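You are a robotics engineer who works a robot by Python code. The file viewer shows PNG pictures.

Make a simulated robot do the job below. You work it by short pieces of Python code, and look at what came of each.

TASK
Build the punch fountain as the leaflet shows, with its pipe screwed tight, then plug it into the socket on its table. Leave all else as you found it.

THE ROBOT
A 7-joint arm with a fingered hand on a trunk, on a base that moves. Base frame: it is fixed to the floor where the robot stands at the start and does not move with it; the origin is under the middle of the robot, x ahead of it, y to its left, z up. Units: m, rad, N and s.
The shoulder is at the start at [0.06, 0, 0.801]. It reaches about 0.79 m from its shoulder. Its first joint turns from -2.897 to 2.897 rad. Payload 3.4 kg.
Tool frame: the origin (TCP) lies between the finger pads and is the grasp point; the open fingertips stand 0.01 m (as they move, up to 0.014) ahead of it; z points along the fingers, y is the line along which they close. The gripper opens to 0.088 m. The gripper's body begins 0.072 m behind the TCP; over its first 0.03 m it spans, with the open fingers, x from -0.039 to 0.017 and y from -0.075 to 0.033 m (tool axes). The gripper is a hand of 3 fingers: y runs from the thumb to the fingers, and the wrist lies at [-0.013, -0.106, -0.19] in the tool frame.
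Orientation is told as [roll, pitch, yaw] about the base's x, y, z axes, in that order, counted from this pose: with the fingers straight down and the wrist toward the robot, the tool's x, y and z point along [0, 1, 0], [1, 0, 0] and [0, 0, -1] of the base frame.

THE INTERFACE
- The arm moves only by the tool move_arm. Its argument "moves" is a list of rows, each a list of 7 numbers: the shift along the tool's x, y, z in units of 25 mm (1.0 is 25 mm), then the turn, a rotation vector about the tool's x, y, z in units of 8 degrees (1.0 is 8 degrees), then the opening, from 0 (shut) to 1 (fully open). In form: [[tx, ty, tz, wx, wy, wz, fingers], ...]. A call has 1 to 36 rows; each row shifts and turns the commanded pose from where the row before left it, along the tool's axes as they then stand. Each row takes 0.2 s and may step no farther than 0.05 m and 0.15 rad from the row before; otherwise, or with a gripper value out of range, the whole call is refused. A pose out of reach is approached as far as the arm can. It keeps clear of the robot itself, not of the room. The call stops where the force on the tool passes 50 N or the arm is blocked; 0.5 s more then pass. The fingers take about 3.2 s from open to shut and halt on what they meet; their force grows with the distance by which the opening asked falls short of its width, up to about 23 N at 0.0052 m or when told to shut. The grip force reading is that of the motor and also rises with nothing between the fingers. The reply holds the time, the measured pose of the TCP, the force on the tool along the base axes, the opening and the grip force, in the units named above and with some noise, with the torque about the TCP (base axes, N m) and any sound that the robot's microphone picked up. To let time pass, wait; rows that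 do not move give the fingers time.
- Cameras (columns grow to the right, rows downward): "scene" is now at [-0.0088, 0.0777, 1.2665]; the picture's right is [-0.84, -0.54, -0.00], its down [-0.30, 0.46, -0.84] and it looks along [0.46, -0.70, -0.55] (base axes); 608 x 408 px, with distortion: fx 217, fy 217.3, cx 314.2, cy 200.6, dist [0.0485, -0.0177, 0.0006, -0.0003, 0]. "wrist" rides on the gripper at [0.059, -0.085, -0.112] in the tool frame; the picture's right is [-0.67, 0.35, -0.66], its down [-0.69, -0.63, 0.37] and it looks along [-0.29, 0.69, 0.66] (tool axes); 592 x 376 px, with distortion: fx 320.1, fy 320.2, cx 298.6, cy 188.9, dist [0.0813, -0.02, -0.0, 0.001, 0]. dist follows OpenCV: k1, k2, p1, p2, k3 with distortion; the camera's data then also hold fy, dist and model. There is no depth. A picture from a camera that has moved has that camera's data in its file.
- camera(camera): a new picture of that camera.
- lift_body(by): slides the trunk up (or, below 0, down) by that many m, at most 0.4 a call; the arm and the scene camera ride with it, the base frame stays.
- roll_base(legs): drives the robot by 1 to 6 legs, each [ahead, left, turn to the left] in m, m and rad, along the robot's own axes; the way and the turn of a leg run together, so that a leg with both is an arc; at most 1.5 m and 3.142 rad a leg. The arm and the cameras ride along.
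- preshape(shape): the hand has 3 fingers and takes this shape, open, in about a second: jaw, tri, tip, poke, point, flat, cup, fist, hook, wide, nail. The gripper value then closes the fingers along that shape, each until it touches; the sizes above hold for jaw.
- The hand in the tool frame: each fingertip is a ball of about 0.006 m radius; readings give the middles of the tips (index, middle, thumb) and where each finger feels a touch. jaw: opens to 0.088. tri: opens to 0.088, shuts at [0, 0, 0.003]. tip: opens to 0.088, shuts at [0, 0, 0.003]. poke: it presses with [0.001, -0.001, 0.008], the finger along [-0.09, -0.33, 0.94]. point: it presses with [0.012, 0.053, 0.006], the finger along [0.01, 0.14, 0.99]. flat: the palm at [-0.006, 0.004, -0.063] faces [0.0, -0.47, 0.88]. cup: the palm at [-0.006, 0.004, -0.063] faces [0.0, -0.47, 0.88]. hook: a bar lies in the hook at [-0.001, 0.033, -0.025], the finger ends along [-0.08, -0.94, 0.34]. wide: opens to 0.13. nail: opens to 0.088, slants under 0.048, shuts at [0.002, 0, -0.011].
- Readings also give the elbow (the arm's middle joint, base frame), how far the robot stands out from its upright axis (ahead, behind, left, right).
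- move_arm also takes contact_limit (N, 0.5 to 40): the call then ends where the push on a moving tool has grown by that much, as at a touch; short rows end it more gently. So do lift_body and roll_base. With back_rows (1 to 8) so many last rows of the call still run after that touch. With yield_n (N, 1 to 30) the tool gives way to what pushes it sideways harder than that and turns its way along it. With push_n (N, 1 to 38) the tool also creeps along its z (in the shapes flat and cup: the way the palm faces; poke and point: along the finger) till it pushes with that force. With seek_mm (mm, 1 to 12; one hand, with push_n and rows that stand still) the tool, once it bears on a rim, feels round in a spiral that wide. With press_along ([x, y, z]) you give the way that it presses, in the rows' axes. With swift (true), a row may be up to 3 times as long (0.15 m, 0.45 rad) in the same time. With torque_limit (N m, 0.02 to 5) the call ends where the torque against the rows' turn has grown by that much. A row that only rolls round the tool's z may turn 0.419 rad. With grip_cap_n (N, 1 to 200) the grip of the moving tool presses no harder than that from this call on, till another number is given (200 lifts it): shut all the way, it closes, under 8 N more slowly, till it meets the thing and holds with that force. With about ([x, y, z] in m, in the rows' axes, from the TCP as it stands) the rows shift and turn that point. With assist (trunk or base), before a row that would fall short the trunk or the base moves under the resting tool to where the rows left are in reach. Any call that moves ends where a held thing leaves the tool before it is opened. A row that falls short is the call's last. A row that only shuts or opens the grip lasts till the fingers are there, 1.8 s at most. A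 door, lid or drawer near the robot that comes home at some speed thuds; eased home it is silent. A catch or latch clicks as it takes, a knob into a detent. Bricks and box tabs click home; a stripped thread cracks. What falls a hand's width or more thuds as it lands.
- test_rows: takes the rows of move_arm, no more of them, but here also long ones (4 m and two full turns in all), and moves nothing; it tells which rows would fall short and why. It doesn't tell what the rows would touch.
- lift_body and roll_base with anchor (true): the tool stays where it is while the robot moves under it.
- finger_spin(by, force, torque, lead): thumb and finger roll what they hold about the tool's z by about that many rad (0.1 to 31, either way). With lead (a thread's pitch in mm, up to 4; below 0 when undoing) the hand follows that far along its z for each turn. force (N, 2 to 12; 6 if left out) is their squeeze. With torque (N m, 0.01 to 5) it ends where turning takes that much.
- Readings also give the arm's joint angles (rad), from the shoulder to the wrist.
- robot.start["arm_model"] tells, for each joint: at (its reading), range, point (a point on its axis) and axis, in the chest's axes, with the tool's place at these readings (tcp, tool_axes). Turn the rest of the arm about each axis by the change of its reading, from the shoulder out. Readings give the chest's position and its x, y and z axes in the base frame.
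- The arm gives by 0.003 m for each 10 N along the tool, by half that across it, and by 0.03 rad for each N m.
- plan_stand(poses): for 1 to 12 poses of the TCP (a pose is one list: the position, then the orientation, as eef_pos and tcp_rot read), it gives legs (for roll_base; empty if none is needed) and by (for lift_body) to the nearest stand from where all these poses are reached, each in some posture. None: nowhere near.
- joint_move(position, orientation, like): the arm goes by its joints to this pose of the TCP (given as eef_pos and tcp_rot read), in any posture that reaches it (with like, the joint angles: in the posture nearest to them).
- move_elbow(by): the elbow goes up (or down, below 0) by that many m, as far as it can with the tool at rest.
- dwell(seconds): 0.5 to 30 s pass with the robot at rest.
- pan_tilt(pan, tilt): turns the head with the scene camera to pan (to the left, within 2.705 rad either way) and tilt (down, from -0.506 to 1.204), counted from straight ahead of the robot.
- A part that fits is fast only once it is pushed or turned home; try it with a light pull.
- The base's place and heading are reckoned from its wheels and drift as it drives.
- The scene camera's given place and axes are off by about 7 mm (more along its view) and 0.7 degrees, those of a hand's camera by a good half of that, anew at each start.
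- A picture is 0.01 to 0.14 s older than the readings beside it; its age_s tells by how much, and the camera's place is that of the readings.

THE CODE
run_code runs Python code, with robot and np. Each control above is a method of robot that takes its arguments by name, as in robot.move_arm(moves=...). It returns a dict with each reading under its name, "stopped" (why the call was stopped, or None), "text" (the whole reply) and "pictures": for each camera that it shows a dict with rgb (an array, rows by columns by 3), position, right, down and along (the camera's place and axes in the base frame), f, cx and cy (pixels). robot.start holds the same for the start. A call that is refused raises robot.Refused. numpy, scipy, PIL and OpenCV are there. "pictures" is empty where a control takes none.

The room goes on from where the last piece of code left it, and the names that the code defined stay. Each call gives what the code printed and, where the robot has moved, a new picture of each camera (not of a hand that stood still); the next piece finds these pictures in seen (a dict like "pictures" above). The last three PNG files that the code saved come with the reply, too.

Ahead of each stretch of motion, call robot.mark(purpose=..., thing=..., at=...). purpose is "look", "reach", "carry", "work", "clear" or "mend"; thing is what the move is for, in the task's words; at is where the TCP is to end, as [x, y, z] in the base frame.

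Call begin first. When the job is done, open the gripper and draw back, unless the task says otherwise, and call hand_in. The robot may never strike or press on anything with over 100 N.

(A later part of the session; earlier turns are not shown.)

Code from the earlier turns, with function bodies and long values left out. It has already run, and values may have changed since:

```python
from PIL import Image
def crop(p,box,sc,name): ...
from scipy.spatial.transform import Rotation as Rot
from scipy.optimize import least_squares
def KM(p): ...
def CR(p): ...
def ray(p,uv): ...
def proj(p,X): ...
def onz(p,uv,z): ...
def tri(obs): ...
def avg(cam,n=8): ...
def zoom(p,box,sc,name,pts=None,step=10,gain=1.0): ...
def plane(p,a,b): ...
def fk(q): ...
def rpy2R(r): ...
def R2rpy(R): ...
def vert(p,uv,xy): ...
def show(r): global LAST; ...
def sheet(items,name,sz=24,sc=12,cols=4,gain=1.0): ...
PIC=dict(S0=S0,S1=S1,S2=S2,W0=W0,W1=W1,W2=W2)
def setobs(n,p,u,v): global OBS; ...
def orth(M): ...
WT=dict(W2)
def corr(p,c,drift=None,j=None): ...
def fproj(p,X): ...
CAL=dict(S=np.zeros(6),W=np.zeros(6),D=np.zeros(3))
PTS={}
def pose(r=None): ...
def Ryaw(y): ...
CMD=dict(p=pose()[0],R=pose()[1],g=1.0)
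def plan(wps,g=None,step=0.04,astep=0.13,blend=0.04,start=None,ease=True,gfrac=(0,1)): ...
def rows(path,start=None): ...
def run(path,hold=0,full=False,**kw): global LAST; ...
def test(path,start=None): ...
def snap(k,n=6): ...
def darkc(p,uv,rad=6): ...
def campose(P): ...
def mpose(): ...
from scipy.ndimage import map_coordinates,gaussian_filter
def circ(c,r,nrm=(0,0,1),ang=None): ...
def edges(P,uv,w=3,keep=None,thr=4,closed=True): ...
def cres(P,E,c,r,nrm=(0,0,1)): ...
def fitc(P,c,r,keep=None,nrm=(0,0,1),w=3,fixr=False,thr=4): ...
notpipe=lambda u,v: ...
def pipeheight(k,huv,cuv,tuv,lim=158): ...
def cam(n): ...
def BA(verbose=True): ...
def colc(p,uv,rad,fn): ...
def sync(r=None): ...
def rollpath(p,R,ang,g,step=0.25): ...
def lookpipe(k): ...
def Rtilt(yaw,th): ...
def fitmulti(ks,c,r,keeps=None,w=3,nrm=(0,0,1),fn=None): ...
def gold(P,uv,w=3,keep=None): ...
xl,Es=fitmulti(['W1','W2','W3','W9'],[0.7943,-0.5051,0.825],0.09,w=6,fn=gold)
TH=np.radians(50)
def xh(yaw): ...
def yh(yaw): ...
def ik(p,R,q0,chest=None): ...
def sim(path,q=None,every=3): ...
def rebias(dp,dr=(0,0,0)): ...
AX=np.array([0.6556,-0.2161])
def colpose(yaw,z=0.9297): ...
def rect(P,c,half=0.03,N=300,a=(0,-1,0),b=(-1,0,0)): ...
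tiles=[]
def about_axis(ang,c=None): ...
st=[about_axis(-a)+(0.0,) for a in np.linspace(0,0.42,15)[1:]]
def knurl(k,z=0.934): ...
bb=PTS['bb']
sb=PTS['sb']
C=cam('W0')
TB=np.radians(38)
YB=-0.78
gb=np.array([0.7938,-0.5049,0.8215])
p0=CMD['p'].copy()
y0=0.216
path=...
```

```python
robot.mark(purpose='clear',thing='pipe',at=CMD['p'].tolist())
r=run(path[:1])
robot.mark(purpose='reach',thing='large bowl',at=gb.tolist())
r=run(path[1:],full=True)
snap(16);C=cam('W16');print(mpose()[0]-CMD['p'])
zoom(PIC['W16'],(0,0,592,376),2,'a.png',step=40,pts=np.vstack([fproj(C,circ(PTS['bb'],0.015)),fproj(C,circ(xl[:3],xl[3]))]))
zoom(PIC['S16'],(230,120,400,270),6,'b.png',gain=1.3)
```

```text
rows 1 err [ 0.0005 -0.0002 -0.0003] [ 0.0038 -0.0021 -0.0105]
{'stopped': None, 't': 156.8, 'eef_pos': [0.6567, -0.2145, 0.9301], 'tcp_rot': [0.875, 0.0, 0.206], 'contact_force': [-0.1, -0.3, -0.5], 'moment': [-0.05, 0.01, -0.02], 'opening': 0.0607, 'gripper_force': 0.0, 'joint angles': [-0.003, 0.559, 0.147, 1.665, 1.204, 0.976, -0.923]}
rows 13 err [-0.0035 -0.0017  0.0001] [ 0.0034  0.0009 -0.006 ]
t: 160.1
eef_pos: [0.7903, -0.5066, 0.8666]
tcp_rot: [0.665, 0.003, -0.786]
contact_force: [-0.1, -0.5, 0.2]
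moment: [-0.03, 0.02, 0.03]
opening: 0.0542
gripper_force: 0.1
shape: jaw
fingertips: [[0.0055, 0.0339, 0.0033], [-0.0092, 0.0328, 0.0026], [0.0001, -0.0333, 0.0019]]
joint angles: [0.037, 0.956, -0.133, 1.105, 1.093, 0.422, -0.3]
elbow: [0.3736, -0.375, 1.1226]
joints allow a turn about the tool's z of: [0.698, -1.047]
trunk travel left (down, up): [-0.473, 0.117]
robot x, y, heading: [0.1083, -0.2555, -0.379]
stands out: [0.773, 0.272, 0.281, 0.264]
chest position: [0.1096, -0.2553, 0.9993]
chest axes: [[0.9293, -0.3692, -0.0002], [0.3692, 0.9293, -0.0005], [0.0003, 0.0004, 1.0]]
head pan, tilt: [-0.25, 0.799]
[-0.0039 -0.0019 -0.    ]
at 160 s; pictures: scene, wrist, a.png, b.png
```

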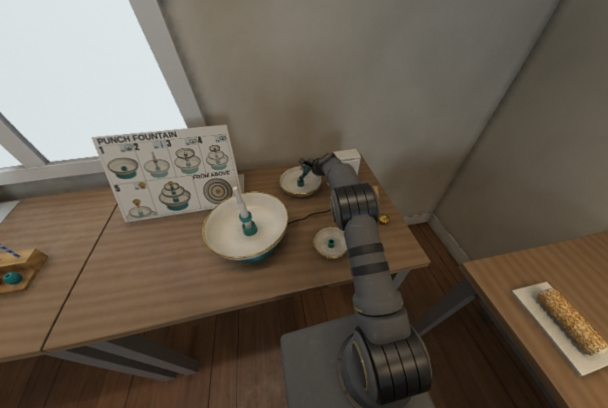

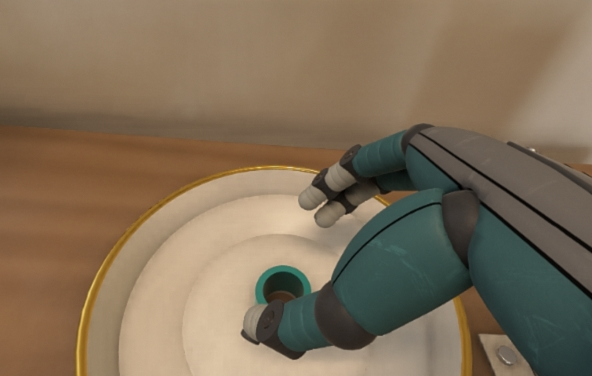

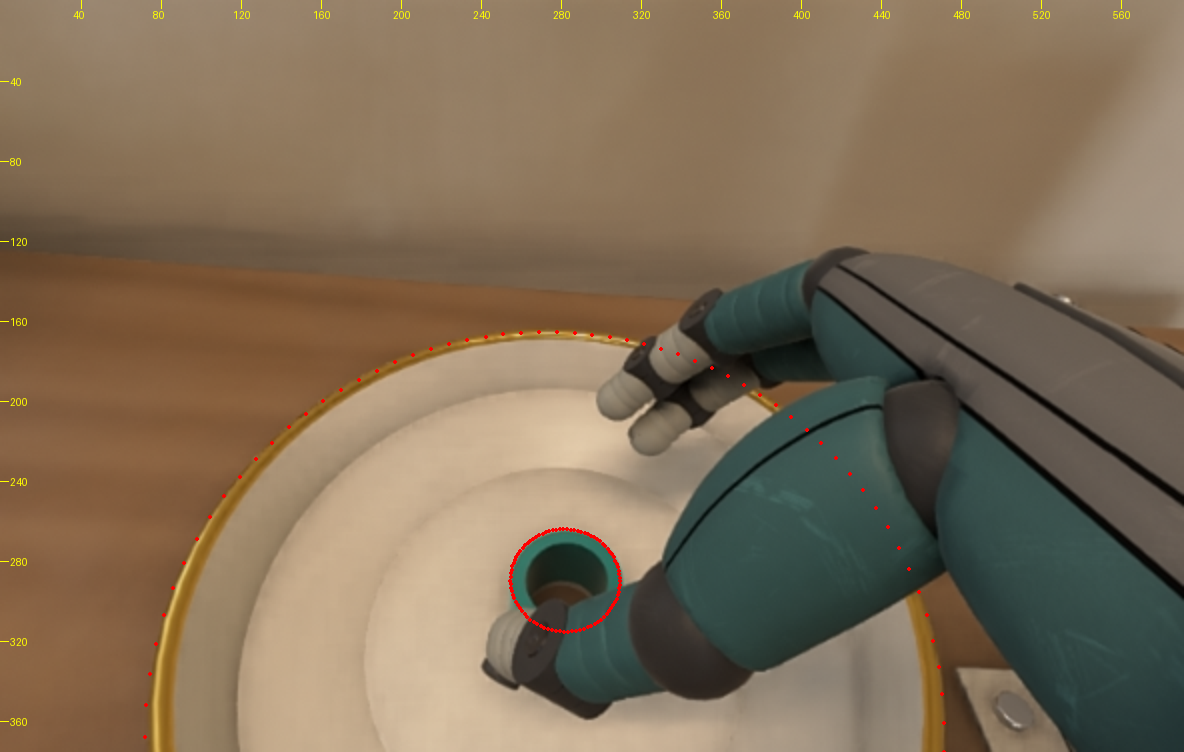

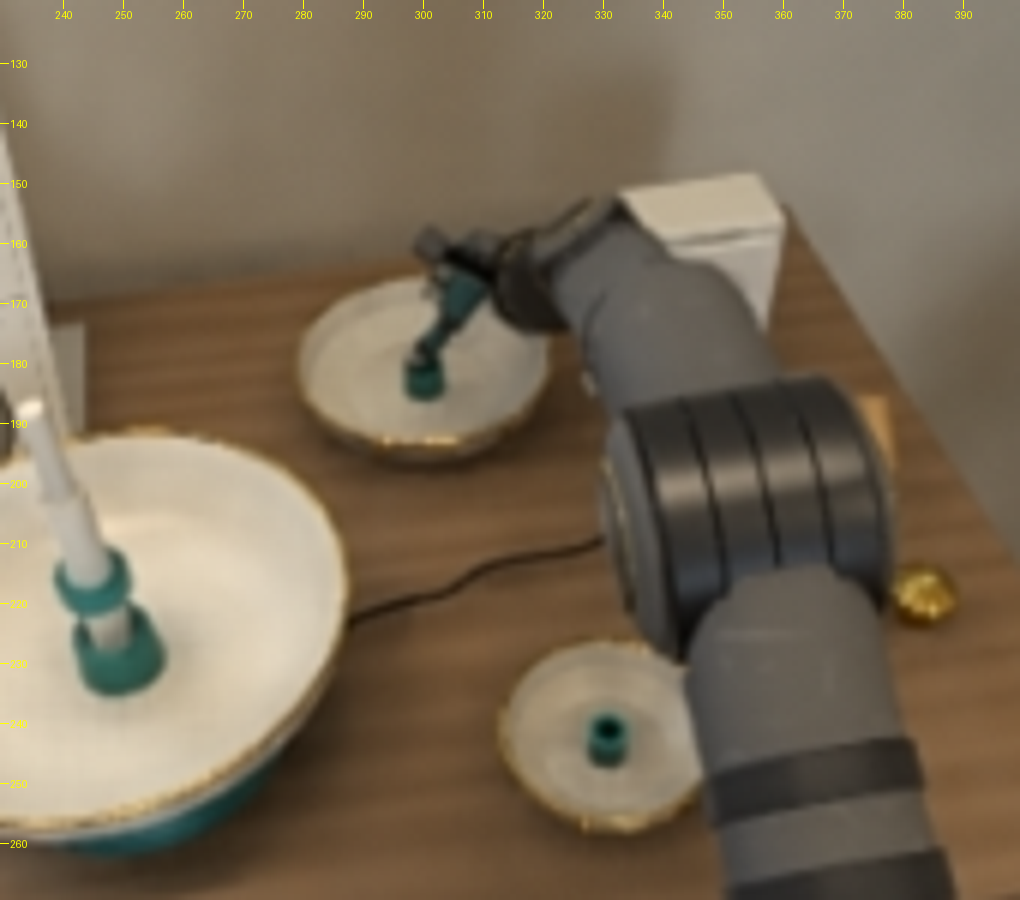

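```python
C=cam('W16')
c,rr,Ea=fitc(C,PTS['bb'],0.015,lambda u,v:v<298-(u-260)*0.1,w=2);c_,rr,Eb=fitc(C,PTS['bb'],0.0113,lambda u,v:v<294,w=2)
setobs('bb','W16',*fproj(C,(c+c_)/2));setobs('bb','W9',263.5,90.4);setobs('tab2','W16',478,333.3);setobs('screw','W16',507.3,354.5)
setobs('hub','W10',166.1,297.05);setobs('hub','W8',167.27,303.8);setobs('hub','W9',174.96,292.05)
BA()
xl,Es=fitmulti(['W1','W2','W3','W9','W16'],xl[:3],xl[3],w=6,fn=gold)
print(onz(corr(PIC['W16'],CAL['W']),fproj(C,(c+c_)/2),PTS['bb'][2]))
```

```text
circle [ 0.7935 -0.5051  0.8269] r 0.0153 uv [283.0353 289.363 ] n 51 med 0.10
circle [ 0.7935 -0.5052  0.8269] r 0.0112 uv [283.091  289.2792] n 52 med 0.01
bb [ 0.793  -0.504   0.8288] [0.0011 0.0009 0.0016]
ctop [ 0.4423 -0.6381  0.8416] [0.0011 0.001  0.0017]
gnd [ 0.6626 -0.6532  0.8935] [0.0009 0.0008 0.0014]
hub [ 0.6557 -0.2159  0.8851] [0.0007 0.0006 0.0013]
leafC [ 0.8961 -0.1929  0.8615] [0.0028 0.0009 0.0026]
leafTR [ 0.9702 -0.3165  1.0661] [0.0044 0.0013 0.002 ]
plBR [ 0.6472 -0.69    0.8626] [0.0012 0.001  0.0019]
pstep [ 0.5644 -0.6873  0.9433] [0.0008 0.0009 0.0013]
ptop [ 0.5645 -0.688   0.9987] [0.0008 0.0009 0.0011]
sL [ 0.6652 -0.6474  0.9053] [0.0009 0.0008 0.0014]
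sR [ 0.6604 -0.6591  0.905 ] [0.0009 0.0008 0.0014]
sb [ 0.4759 -0.4186  0.829 ] [0.0016 0.0013 0.0021]
screw [ 0.7235 -0.6118  0.8065] [0.001  0.0008 0.0015]
tab1 [ 0.7174 -0.5985  0.8021] [0.0013 0.0008 0.0019]
tab2 [ 0.7382 -0.6077  0.8038] [0.001  0.0008 0.0015]
tcorner [ 0.8096 -0.8865  0.8008] [0.0016 0.0017 0.002 ]
{'S': array([-0.011 , -0.003 ,  0.0036,  0.0019, -0.0022, -0.0003]), 'W': array([ 0.0027,  0.0014, -0.0002, -0.0028, -0.0004,  0.0022]), 'D': array([ 0.0025, -0.0034, -0.0002])} [0.0025 0.0028 0.002  0.0024 0.002  0.0015 0.002  0.0017 0.0015 0.0006 0.0006 0.001  0.0016 0.0019 0.0025]
rms 0.4612394591845232 [] tool/known [ 1.6  0.5 -0.7 -0.9  0.4  0.8 -1.3  0.4  0.3 -0.3]
S2 [-0.1 -0.7  0.1  0.3 -0.2  0.1]; W0 [-0.2 -0.7 -0.1  0.4 -0.3  0.3]; W1 [-0.4  0.4  0.2 -0.1  0.1 -0. ]; W10 [-0.5  0.  -0.2  0.  -1.1 -0.1]; W16 [ 0.3 -0.2  0.2  0.5  0.2 -0.4]; W2 [ 0.  -0.1 -0.3 -0.1  0.  -0. ]; W3 [-0.   0.7  0.2 -0.7  0.4 -0. ]; W4 [ 0.2 -0.1  0.2  0.2  0.1 -0.1]; W6 [ 0.5 -0.3 -0.1  0.1  0.7  0.1]; W7 [ 0.2  0.2  0.1 -0.1  0.3 -0.1]; W8 [ 0.1  0.3  0.  -0.3  0.1 -0.1]; W9 [-0.8 -0.1 -0.1  0.1 -1.7  0.4]; 
circle [ 0.7927 -0.5055  0.8374  0.0918] [50, 37, 10, 90, 29] med 0.38
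[ 0.7926 -0.5044  0.8288]
at 160 s; pictures: none, as the robot has not moved
```

```python
rebias(np.array([-0.003,-0.0015,0.0]),[0.003,0,-0.006])
gb=np.array([0.793,-0.5043,0.823])-0.001*xh(YB)+0.0008*yh(YB)
path=plan([(gb,Rtilt(YB,TB))],g=0.5,step=0.015)
r=run(path);print(r.get('touch'),mpose()[0]-CMD['p'])
if not r['stopped'] and abs(r['contact_force'][2])<3:
    r=run([(CMD['p'],CMD['R'],0.0)],hold=2,full=True)
snap(17);C=cam('W17')
zoom(PIC['W17'],(0,0,592,376),2,'a.png',step=40,pts=np.vstack([fproj(C,circ(PTS['bb'],0.015)),fproj(C,circ(xl[:3],xl[3]))]))
```

```text
rows 5 err [-0.0004 -0.0027 -0.0011] [ 0.0048 -0.0005 -0.006 ]
{'stopped': None, 't': 161.8, 'eef_pos': [0.7925, -0.5083, 0.8219], 'tcp_rot': [0.667, 0.003, -0.786], 'contact_force': [0.0, 0.0, -0.5], 'moment': [0.02, -0.02, 0.02], 'opening': 0.0443, 'gripper_force': 0.1, 'joint angles': [0.086, 1.051, -0.042, 1.079, 1.147, 0.354, -0.421]}
None [-0.0013 -0.0015 -0.0017]
rows 3 err [-0.0004 -0.0028 -0.0012] [ 0.0034  0.0009 -0.006 ]
t: 163.5
eef_pos: [0.7925, -0.5084, 0.8218]
tcp_rot: [0.665, 0.003, -0.786]
contact_force: [0.0, 0.2, 0.4]
mean force: [-0.04, -0.04, -0.11]
moment: [0.0, -0.01, -0.03]
opening: 0.0219
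gripper_force: 23.3
shape: jaw
fingertips: [[0.0047, 0.0174, 0.0034], [-0.0102, 0.0173, 0.0027], [0.0008, -0.0192, 0.0022]]
touch: [[0.0044, 0.014, 0.0026], [-0.0077, 0.0142, 0.006], [0.0004, -0.0158, 0.0031]]
joint angles: [0.086, 1.051, -0.042, 1.079, 1.147, 0.354, -0.422]
elbow: [0.3794, -0.39, 1.1014]
joints allow a turn about the tool's z of: [0.0, -0.873]
trunk travel left (down, up): [-0.473, 0.117]
robot x, y, heading: [0.1083, -0.2555, -0.379]
stands out: [0.768, 0.272, 0.281, 0.264]
chest position: [0.1096, -0.2553, 0.9993]
chest axes: [[0.9293, -0.3692, -0.0002], [0.3692, 0.9293, -0.0005], [0.0004, 0.0004, 1.0]]
head pan, tilt: [-0.25, 0.799]
at 164 s; pictures: scene, wrist, a.png
```

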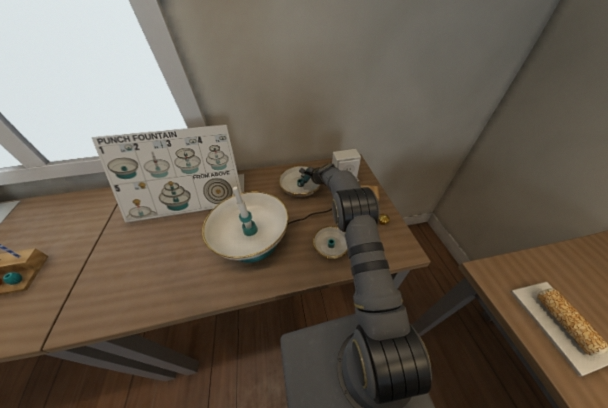

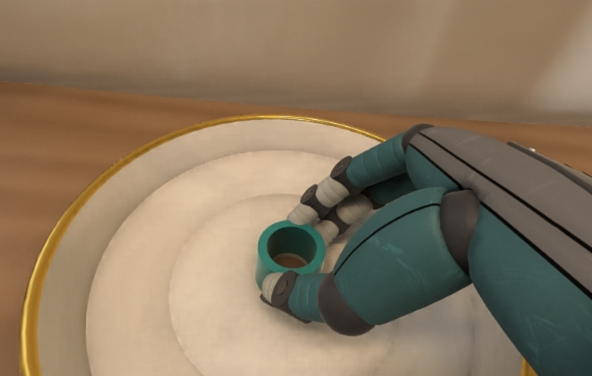

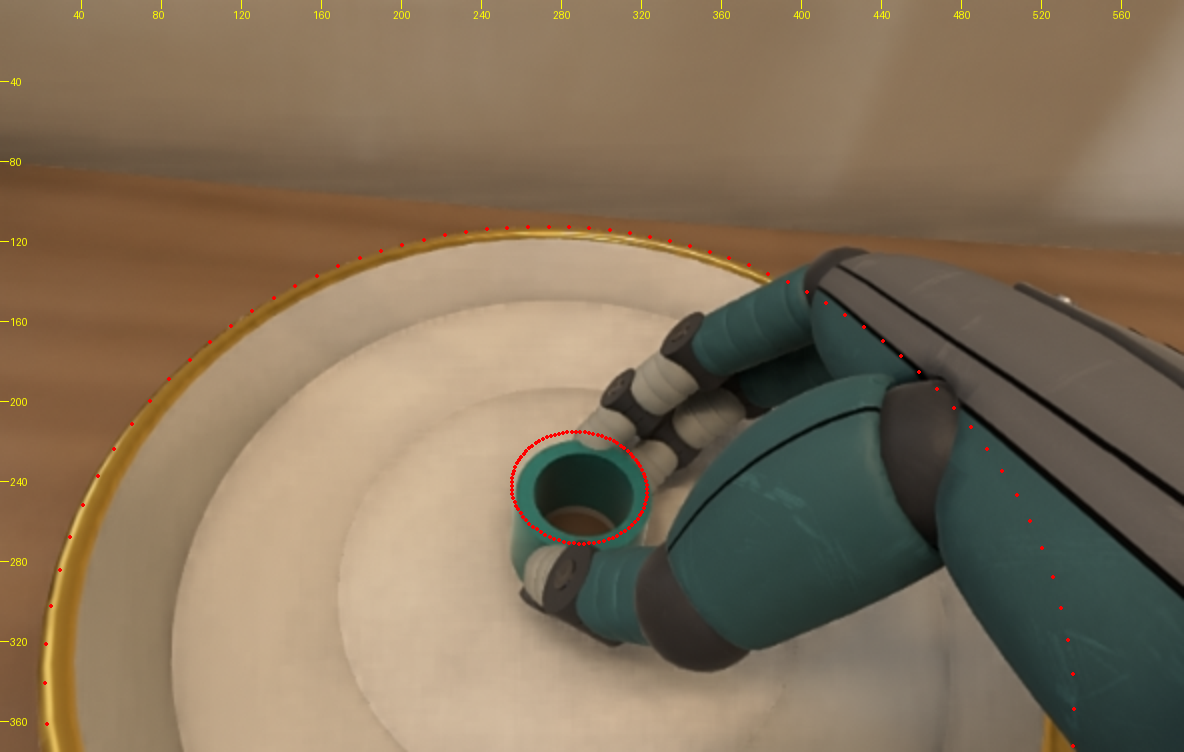

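```python
def wt(k):
    P=dict(WT);P['rgb']=PIC[k]['rgb'];return corr(P,CAL['W'])
def inhand(k,c0,n0,ro,ri,rr,hr,keep_o,keep_r,free=False,w=4):
    P=wt(k);n0=np.array(n0);a=np.array([0,1.,0]);b=np.cross(n0,a)
    un=lambda x:(x[:3],(n0+x[3]*a+x[4]*b)/np.linalg.norm(n0+x[3]*a+x[4]*b))
    x=np.r_[c0,0,0,rr,hr]
    for it in range(4):
        c,n=un(x);ww=w if it<2 else 2
        Eo=edges(P,fproj(P,circ(c,ro,n)),ww,keep_o);Ei=edges(P,fproj(P,circ(c,ri,n)),ww);Er=gold(P,fproj(P,circ(c+x[6]*n,x[5],n)),12,keep_r)
        def f(x):
            c,n=un(x)
            return np.r_[cres(P,Eo,c,ro,n),cres(P,Ei,c,ri,n),0.4*cres(P,Er,c+x[6]*n,x[5],n),(x[3:5]*1e5 if free else (x[5:]-[rr,hr])*1e6),((c-c0)@n0)*(1e5 if free else 1e3)]
        so=least_squares(f,x,loss='soft_l1',f_scale=0.4,x_scale=1e-3);x=so.x
    c,n=un(x);print(k,'in hand',c,n,x[5:],'med %.2f'%np.median(np.abs(so.fun)),len(Eo),len(Ei),len(Er))
    return c,n,x[5],x[6],np.vstack([Eo,Ei,Er])
p,R=campose(PIC['W17']);c0=R.T@(onz(cam('W17'),(291,246.5),0.8282)-p)
ko=lambda u,v:225<v<255;kr=lambda u,v:u<350 or (u>515 and v>355)
cb,nb,rrb,hrb,E=inhand('W17',c0,R.T@[0,0,1],0.0152,0.0112,0.091,0.009,ko,kr,free=True)
rebias(np.array([-0.0005,-0.001,-0.0006]),[0.002,0,-0.003])
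YP=0.2
def over(c,n,yaw,z,th):
    R=Rtilt(yaw,th);v=R@n;R=Rot.from_rotvec(np.cross(v,[0,0,1.])).as_matrix()@R
    return np.r_[AX,z]-R@c,R
q,Rq=over(cb,nb,YP,1.049+0.028+0.012,TB);print(q,R2rpy(Rq))
p0=CMD['p'].copy()
path=plan([(p0+[-0.003,0.004,0.04],CMD['R']),(p0+[-0.03,0.05,0.27],Rtilt(YB+0.3,TB)),(q+[0,0,0.025],Rq),(q,Rq)],blend=0.06,step=0.035)
sim(path);test(path)
robot.mark(purpose='carry',thing='large bowl',at=over(cb,nb,YP,0.962,TB)[0].tolist())
r=run(path,hold=1,full=True)
snap(18)
cb2,nb2,_,_,E=inhand('W18',cb,nb,0.0152,0.0112,rrb,hrb,ko,kr)
for p,R in(pose(),mpose()):print(p+R@cb2,R@nb2)
zoom(PIC['W18'],(0,0,592,376),2,'a.png',step=40,pts=E)
zoom(PIC['S18'],(180,120,335,275),6,'b.png',gain=1.3)
```

```text
W17 in hand [ 0.0056 -0.0027 -0.0046] [ 0.62   -0.0052 -0.7846] [0.0872 0.011 ] med 0.39 34 89 37
[ 0.6586 -0.2171  1.082 ] [0.6688 0.0052 0.2   ]
0 [ 0.08  1.01 -0.05  1.11  1.14  0.36 -0.41] e 0.0000 elbow [ 0.38 -0.38  1.11] wrist [ 0.63 -0.52  0.98]
3 [ 0.01  0.82 -0.17  1.14  1.01  0.54 -0.25] e 0.0000 elbow [ 0.36 -0.36  1.15] wrist [ 0.62 -0.52  1.07]
6 [-0.01  0.72 -0.23  1.    0.89  0.82 -0.11] e 0.0000 elbow [ 0.35 -0.36  1.17] wrist [ 0.61 -0.52  1.16]
9 [-0.03  0.62 -0.21  0.94  0.86  1.05 -0.12] e 0.0000 elbow [ 0.33 -0.35  1.19] wrist [ 0.6  -0.5   1.24]
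12 [-0.1   0.43 -0.13  1.19  0.87  1.09 -0.29] e 0.0000 elbow [ 0.3  -0.32  1.22] wrist [ 0.59 -0.44  1.24]
15 [-0.17  0.34 -0.04  1.3   0.87  1.18 -0.41] e 0.0000 elbow [ 0.28 -0.3   1.23] wrist [ 0.59 -0.38  1.25]
17 [-0.19  0.31 -0.02  1.42  0.89  1.11 -0.46] e 0.0000 elbow [ 0.28 -0.3   1.24] wrist [ 0.58 -0.36  1.22]
every row is in reach
fingertips at the last pose, as now bent (base frame): [[0.674, -0.207, 1.082], [0.677, -0.218, 1.073], [0.64, -0.218, 1.08]]
rows 19 err [ 0.0019  0.0019 -0.0018] [-0.0066 -0.0016  0.001 ]
t: 167.9
eef_pos: [0.6605, -0.2152, 1.0802]
tcp_rot: [0.662, 0.005, 0.201]
contact_force: [-0.8, 1.3, -1.3]
moment: [-0.01, 0.01, -0.04]
opening: 0.022
gripper_force: 23.0
shape: jaw
fingertips: [[0.0047, 0.0174, 0.0034], [-0.0102, 0.0173, 0.0027], [0.0008, -0.0192, 0.0022]]
touch: [[0.0052, 0.014, 0.0022], [-0.0081, 0.0147, 0.0067], [-0.0001, -0.0157, 0.0033]]
joint angles: [-0.183, 0.312, -0.003, 1.412, 0.88, 1.1, -0.459]
elbow: [0.2756, -0.2983, 1.2369]
joints allow a turn about the tool's z of: [1.571, -1.396]
trunk travel left (down, up): [-0.473, 0.117]
robot x, y, heading: [0.1083, -0.2555, -0.379]
stands out: [0.559, 0.272, 0.281, 0.264]
chest position: [0.1094, -0.2549, 0.9992]
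chest axes: [[0.9293, -0.3692, 0.0001], [0.3692, 0.9293, -0.0008], [0.0002, 0.0007, 1.0]]
head pan, tilt: [-0.25, 0.799]
W18 in hand [ 0.0052 -0.0022 -0.0037] [ 0.6213  0.0086 -0.7835] [0.0872 0.011 ] med 0.17 35 88 38
[ 0.658  -0.2138  1.0864] [0.0116 0.011  0.9999]
[ 0.6565 -0.2134  1.0853] [0.0136 0.0104 0.9999]
at 168 s; pictures: scene, wrist, a.png, b.png
```

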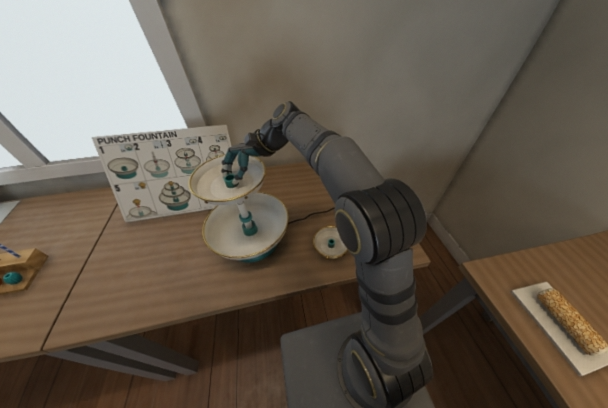

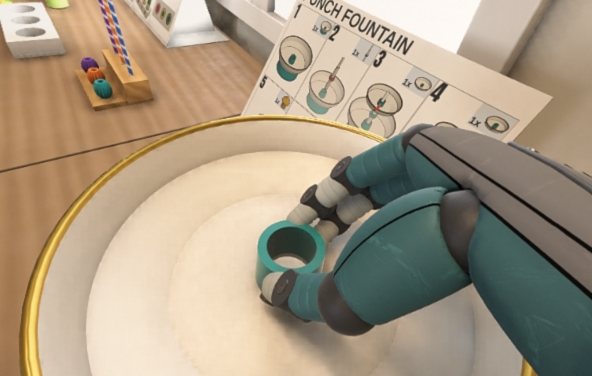

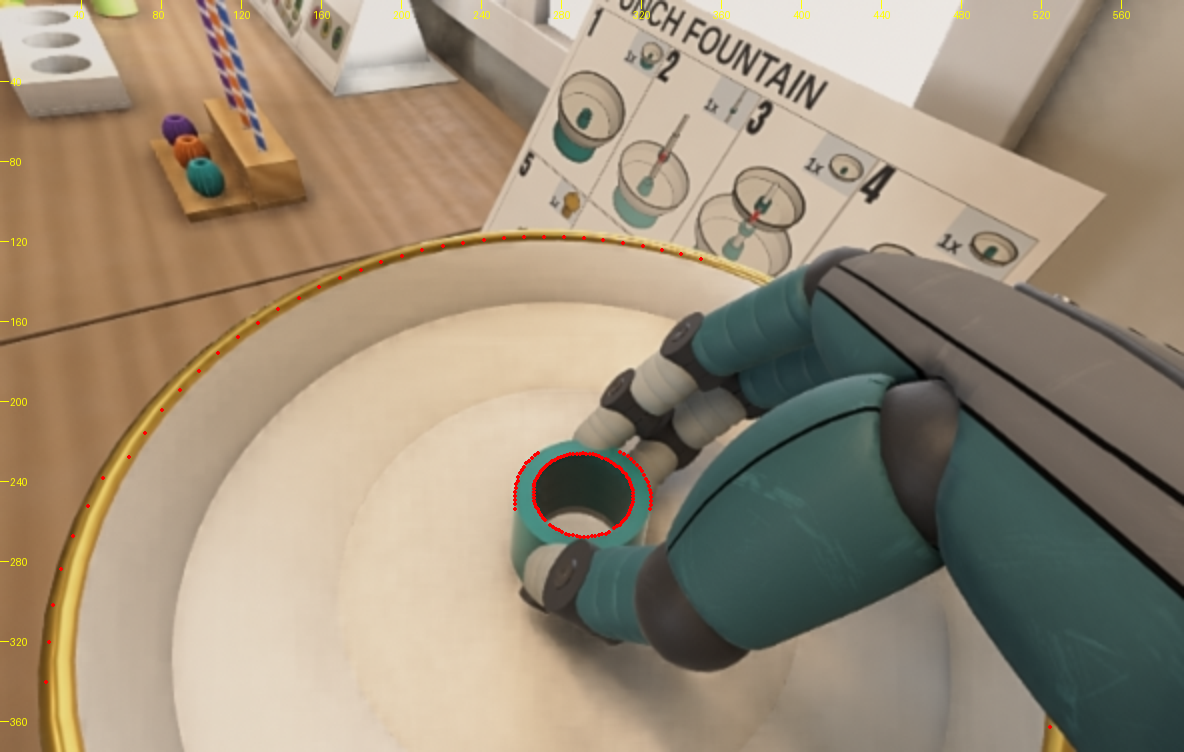

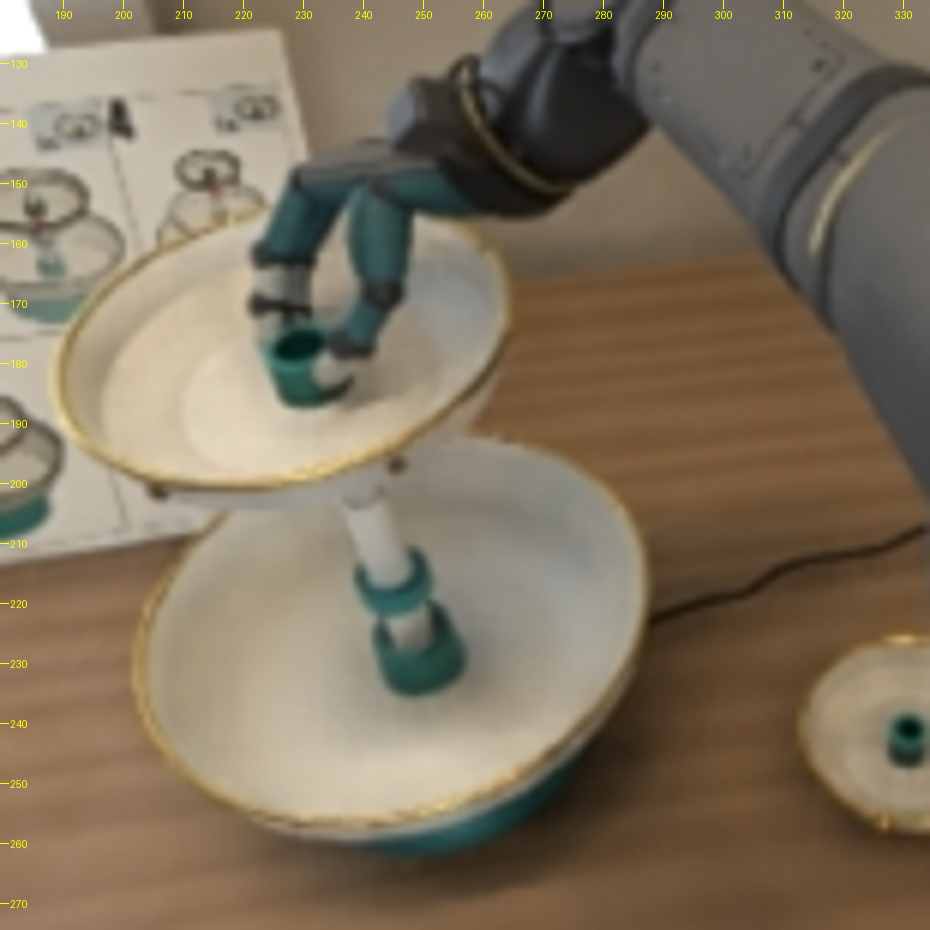

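```python
rebias(np.array([0.0014,0.0019,-0.0015]),[-0.004,0,0])
q1,Rq=over(cb,nb,YP,1.080,TB);q2,_=over(cb,nb,YP,1.028,TB)
path=plan([(q1,Rq),(q2,Rq)],step=0.005,blend=0.002,ease=False)
r=run(path,contact_limit=4)
snap(19)
p,R=mpose();print(p+R@cb,R@nb)
C=cam('W19')
zoom(PIC['W19'],(230,180,360,300),8,'a.png',pts=np.vstack([fproj(wt('W19'),circ(cb,0.0112,nb)),fproj(C,circ(np.r_[AX,1.048],0.0055))]))
zoom(PIC['S19'],(180,120,335,275),6,'b.png',gain=1.3)
```

```text
rows 12 err [-0.0003 -0.0004  0.0015] [0.0061 0.001  0.002 ]
{'stopped': None, 't': 170.8, 'eef_pos': [0.6583, -0.2175, 1.0225], 'tcp_rot': [0.675, 0.005, 0.202], 'contact_force': [0.3, 0.3, -0.8], 'moment': [-0.02, 0.01, 0.03], 'opening': 0.022, 'gripper_force': 23.5, 'joint angles': [-0.204, 0.344, -0.042, 1.566, 0.988, 1.011, -0.637]}
[ 0.6541 -0.2166  1.0289] [ 0.0023 -0.0057  1.    ]
at 171 s; pictures: scene, wrist, a.png, b.png
```

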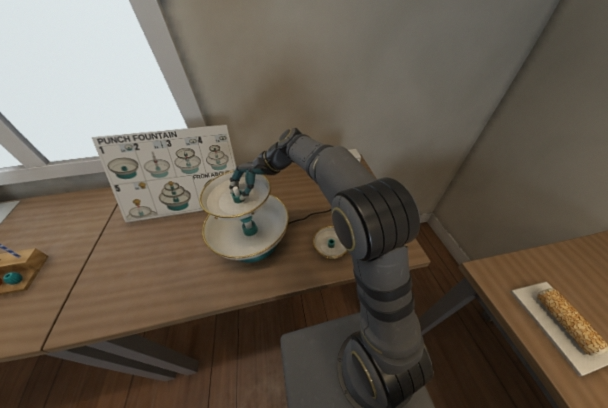

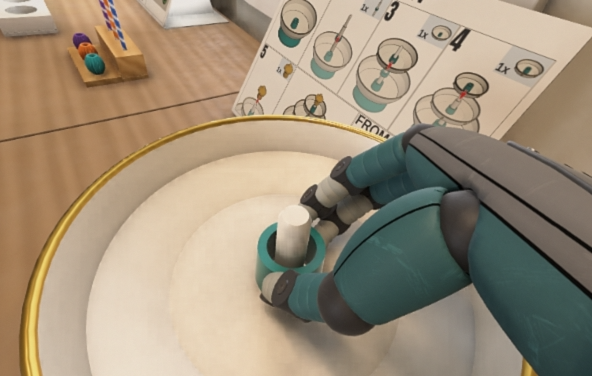

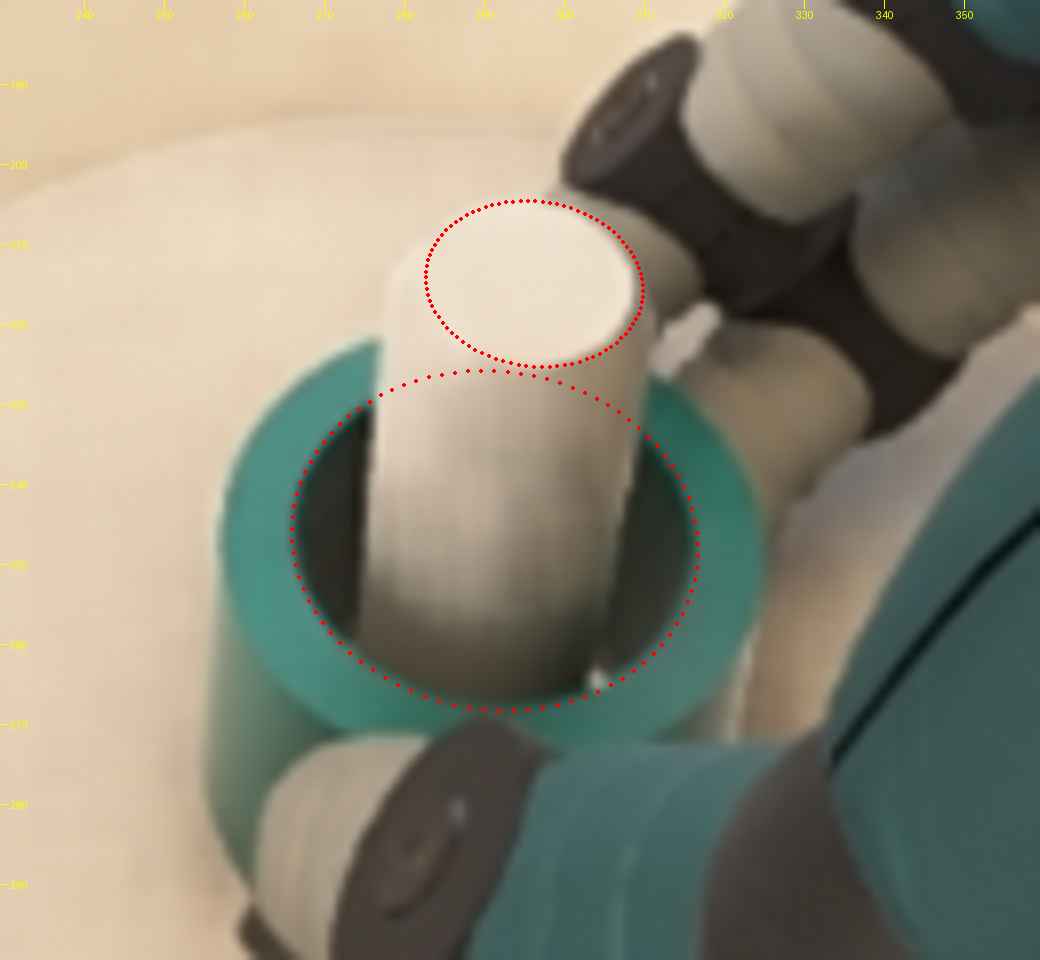

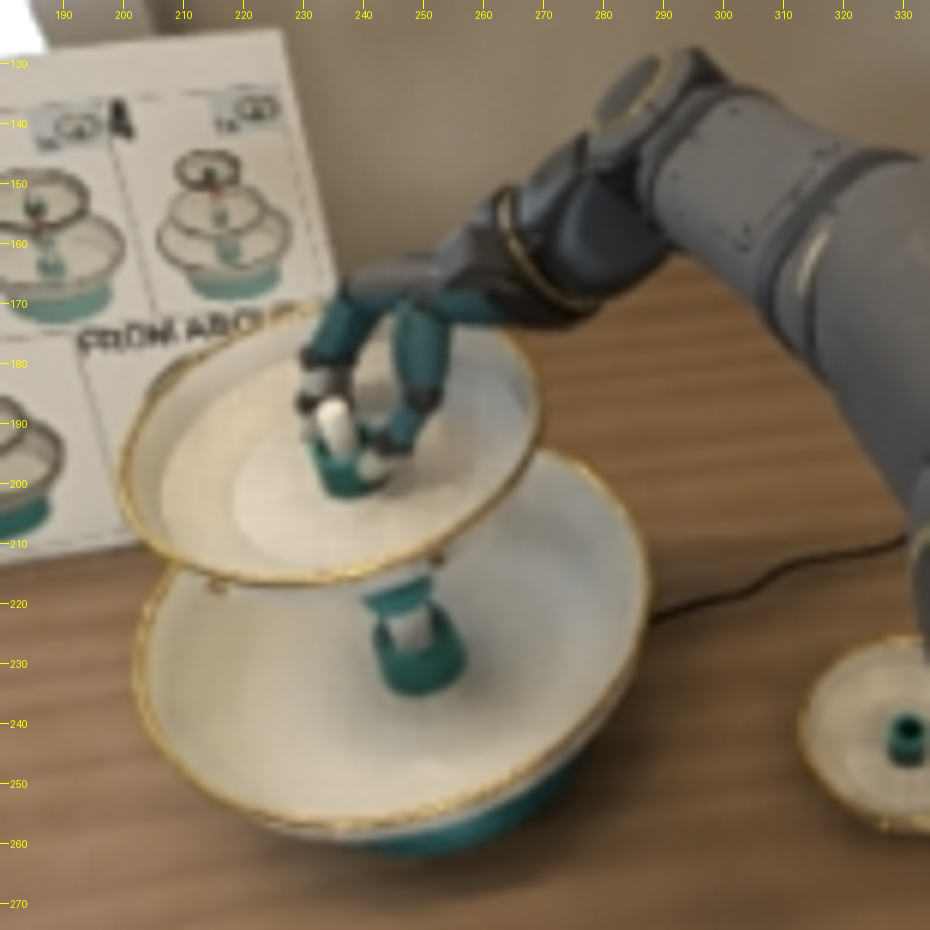

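```python
q2=CMD['p']+[0.0004,0.0003,-0.005]
path=plan([(q2,CMD['R']),(q2+[0,0,-0.071],CMD['R'])],step=0.004,blend=0.002,ease=False)
r=run(path,contact_limit=5,full=True)
snap(20)
p,R=mpose();print(p+R@cb,R@nb)
C=cam('W20')
zoom(PIC['W20'],(200,100,400,320),5,'a.png',pts=np.vstack([fproj(wt('W20'),circ(cb,0.0112,nb)),fproj(C,circ(np.r_[AX,0.992],0.0103))]))
zoom(PIC['S20'],(180,120,335,275),6,'b.png',gain=1.3)
```

```text
rows 20 err [-0.0017 -0.0011  0.012 ] [0.0063 0.0001 0.002 ]
t: 175.3
eef_pos: [0.6573, -0.2179, 0.957]
tcp_rot: [0.675, 0.004, 0.202]
contact_force: [-1.2, -1.3, 0.4]
moment: [-0.04, -0.02, 0.02]
opening: 0.0213
gripper_force: 22.8
shape: jaw
fingertips: [[0.0047, 0.0174, 0.0034], [-0.0077, 0.0165, 0.003], [0.0007, -0.0188, 0.0019]]
touch: [[0.0048, 0.0139, 0.0026], [-0.0064, 0.0142, 0.0049], [0.0011, -0.016, 0.0029]]
joint angles: [-0.173, 0.426, -0.002, 1.67, 1.087, 0.904, -0.829]
elbow: [0.3012, -0.3065, 1.2225]
joints allow a turn about the tool's z of: [2.094, -1.571]
trunk travel left (down, up): [-0.474, 0.116]
robot x, y, heading: [0.1083, -0.2555, -0.379]
stands out: [0.559, 0.272, 0.281, 0.264]
chest position: [0.1082, -0.2551, 1.0]
chest axes: [[0.9293, -0.3693, 0.0002], [0.3693, 0.9293, -0.0005], [0.0, 0.0005, 1.0]]
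head pan, tilt: [-0.25, 0.799]
stopped in row 20: the force on the tool changed by as much as was asked; the commanded pose now lies on the row's line, as far along as the tool got
[ 0.6546 -0.2164  0.9622] [ 0.0024 -0.0057  1.    ]
at 175 s; pictures: scene, wrist, a.png, b.png
```

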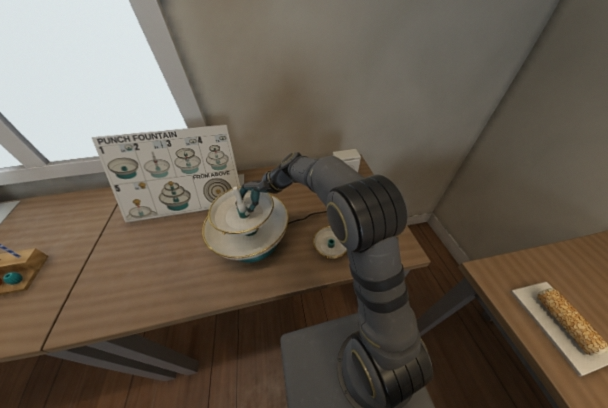

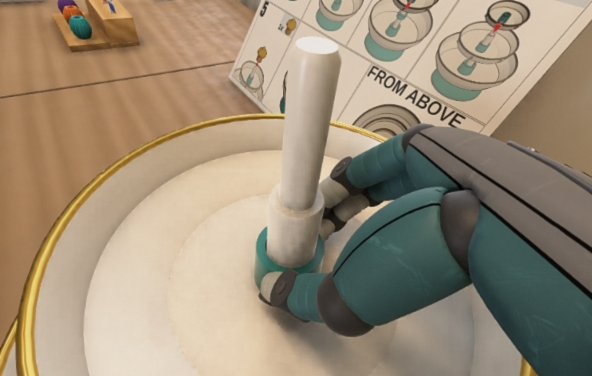

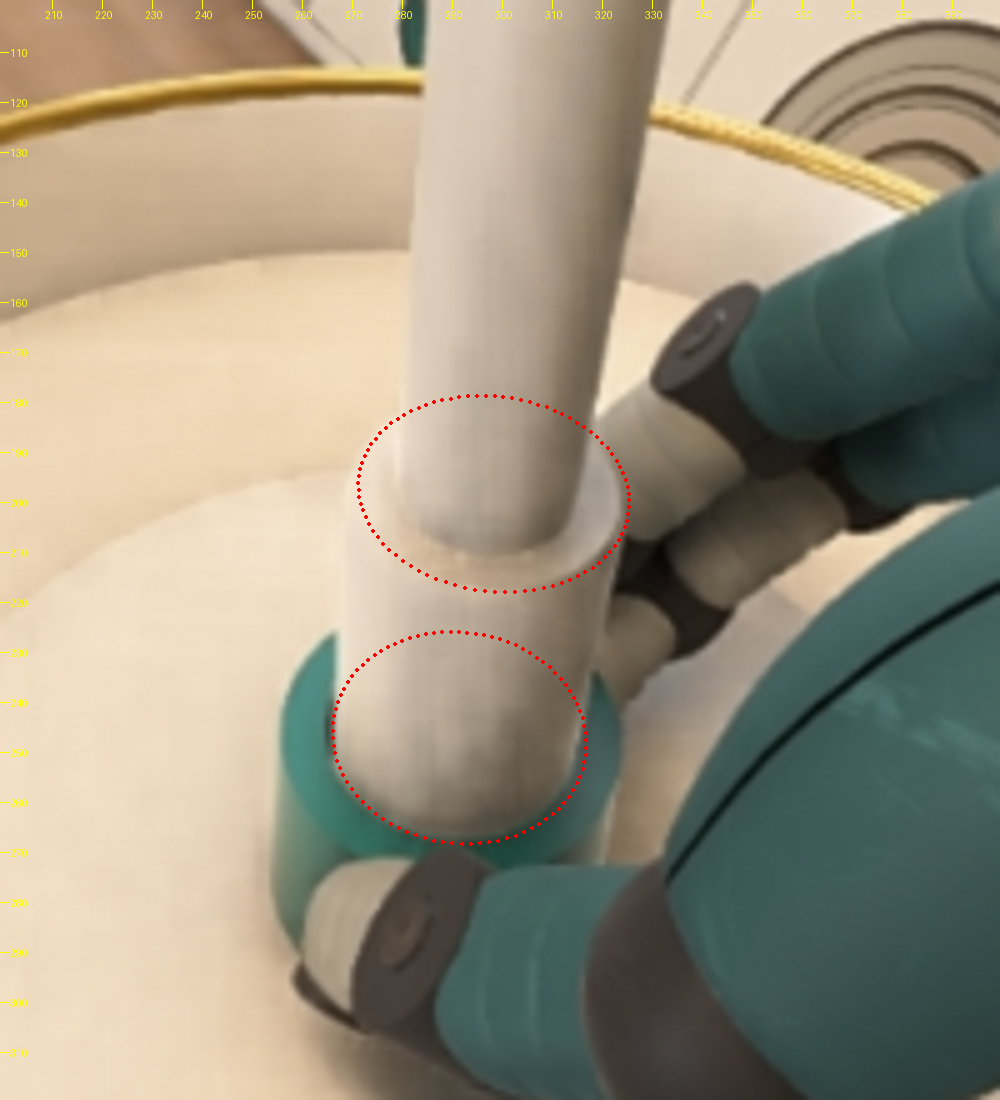

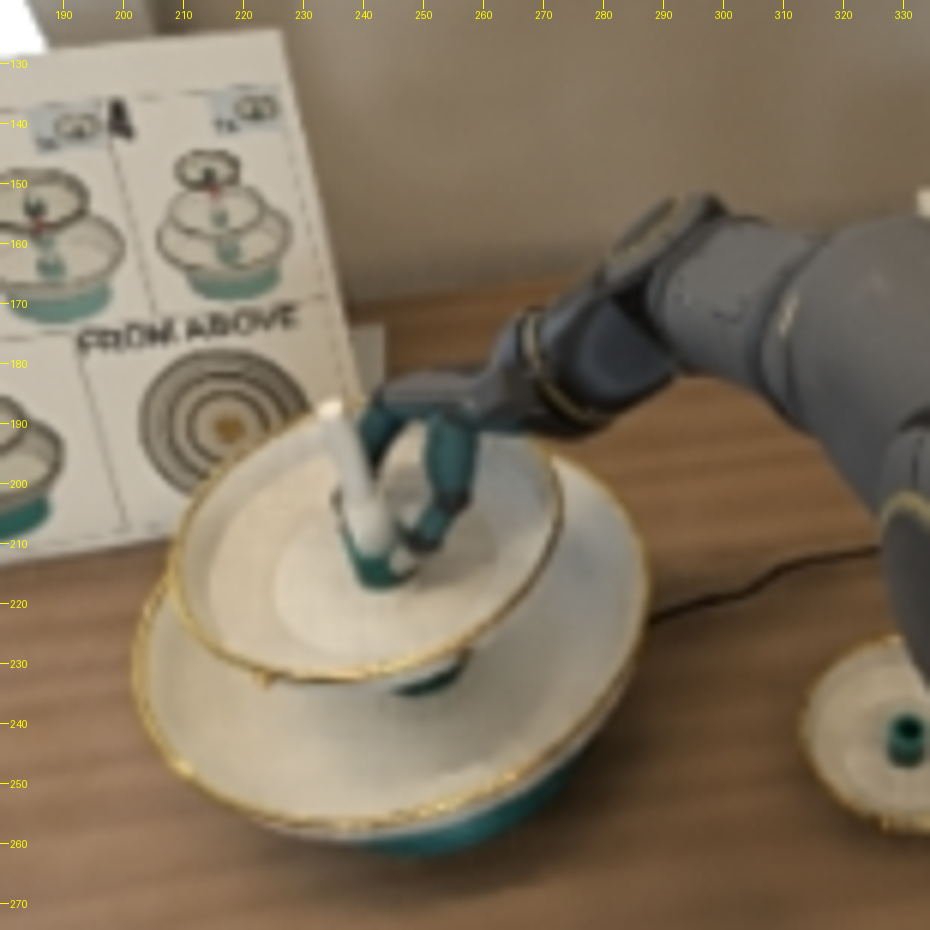

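```python
robot.mark(purpose='work',thing='large bowl',at=(CMD['p']-[0,0,0.001]).tolist())
def press(n,dirw=(0,0,-1),k=6,**kw):
    d=CMD['R'].T@np.array(dirw,float)
    return run([(CMD['p'],CMD['R'],CMD['g'])]*k,push_n=n,press_along=[float(a) for a in d],full=True,**kw)
r=press(10)
snap(21)
p,R=mpose();print(p+R@cb,R@nb)
C=cam('W21')
zoom(PIC['W21'],(200,100,400,320),5,'a.png',pts=np.vstack([fproj(wt('W20'),circ(cb,0.0112,nb)),fproj(C,circ(np.r_[AX,0.992],0.0103))]))
```

```text
rows 6 err [ 0.0004 -0.0002 -0.0019] [ 0.0011 -0.0051  0.    ]
t: 176.9
eef_pos: [0.6578, -0.2178, 0.9541]
tcp_rot: [0.675, 0.0, 0.201]
contact_force: [0.2, -0.6, 9.0]
mean force: [0.34, -1.15, 6.56]
moment: [0.03, -0.07, 0.04]
opening: 0.0213
gripper_force: 23.0
shape: jaw
fingertips: [[0.0047, 0.0174, 0.0034], [-0.0071, 0.0169, 0.0029], [0.0007, -0.0188, 0.0019]]
touch: [[0.0048, 0.0139, 0.003], [-0.0058, 0.0138, 0.0052], [0.0013, -0.0156, 0.0027]]
joint angles: [-0.169, 0.429, 0.0, 1.672, 1.094, 0.902, -0.84]
elbow: [0.2996, -0.3059, 1.2237]
joints allow a turn about the tool's z of: [2.094, -1.571]
trunk travel left (down, up): [-0.474, 0.116]
robot x, y, heading: [0.1083, -0.2555, -0.379]
stands out: [0.559, 0.272, 0.281, 0.264]
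chest position: [0.108, -0.2547, 0.9996]
chest axes: [[0.9293, -0.3692, 0.0008], [0.3692, 0.9293, -0.0003], [-0.0006, 0.0005, 1.0]]
head pan, tilt: [-0.25, 0.799]
[ 0.6541 -0.2169  0.9616] [-0.0007 -0.0085  1.    ]
at 177 s; pictures: scene, wrist, a.png
```

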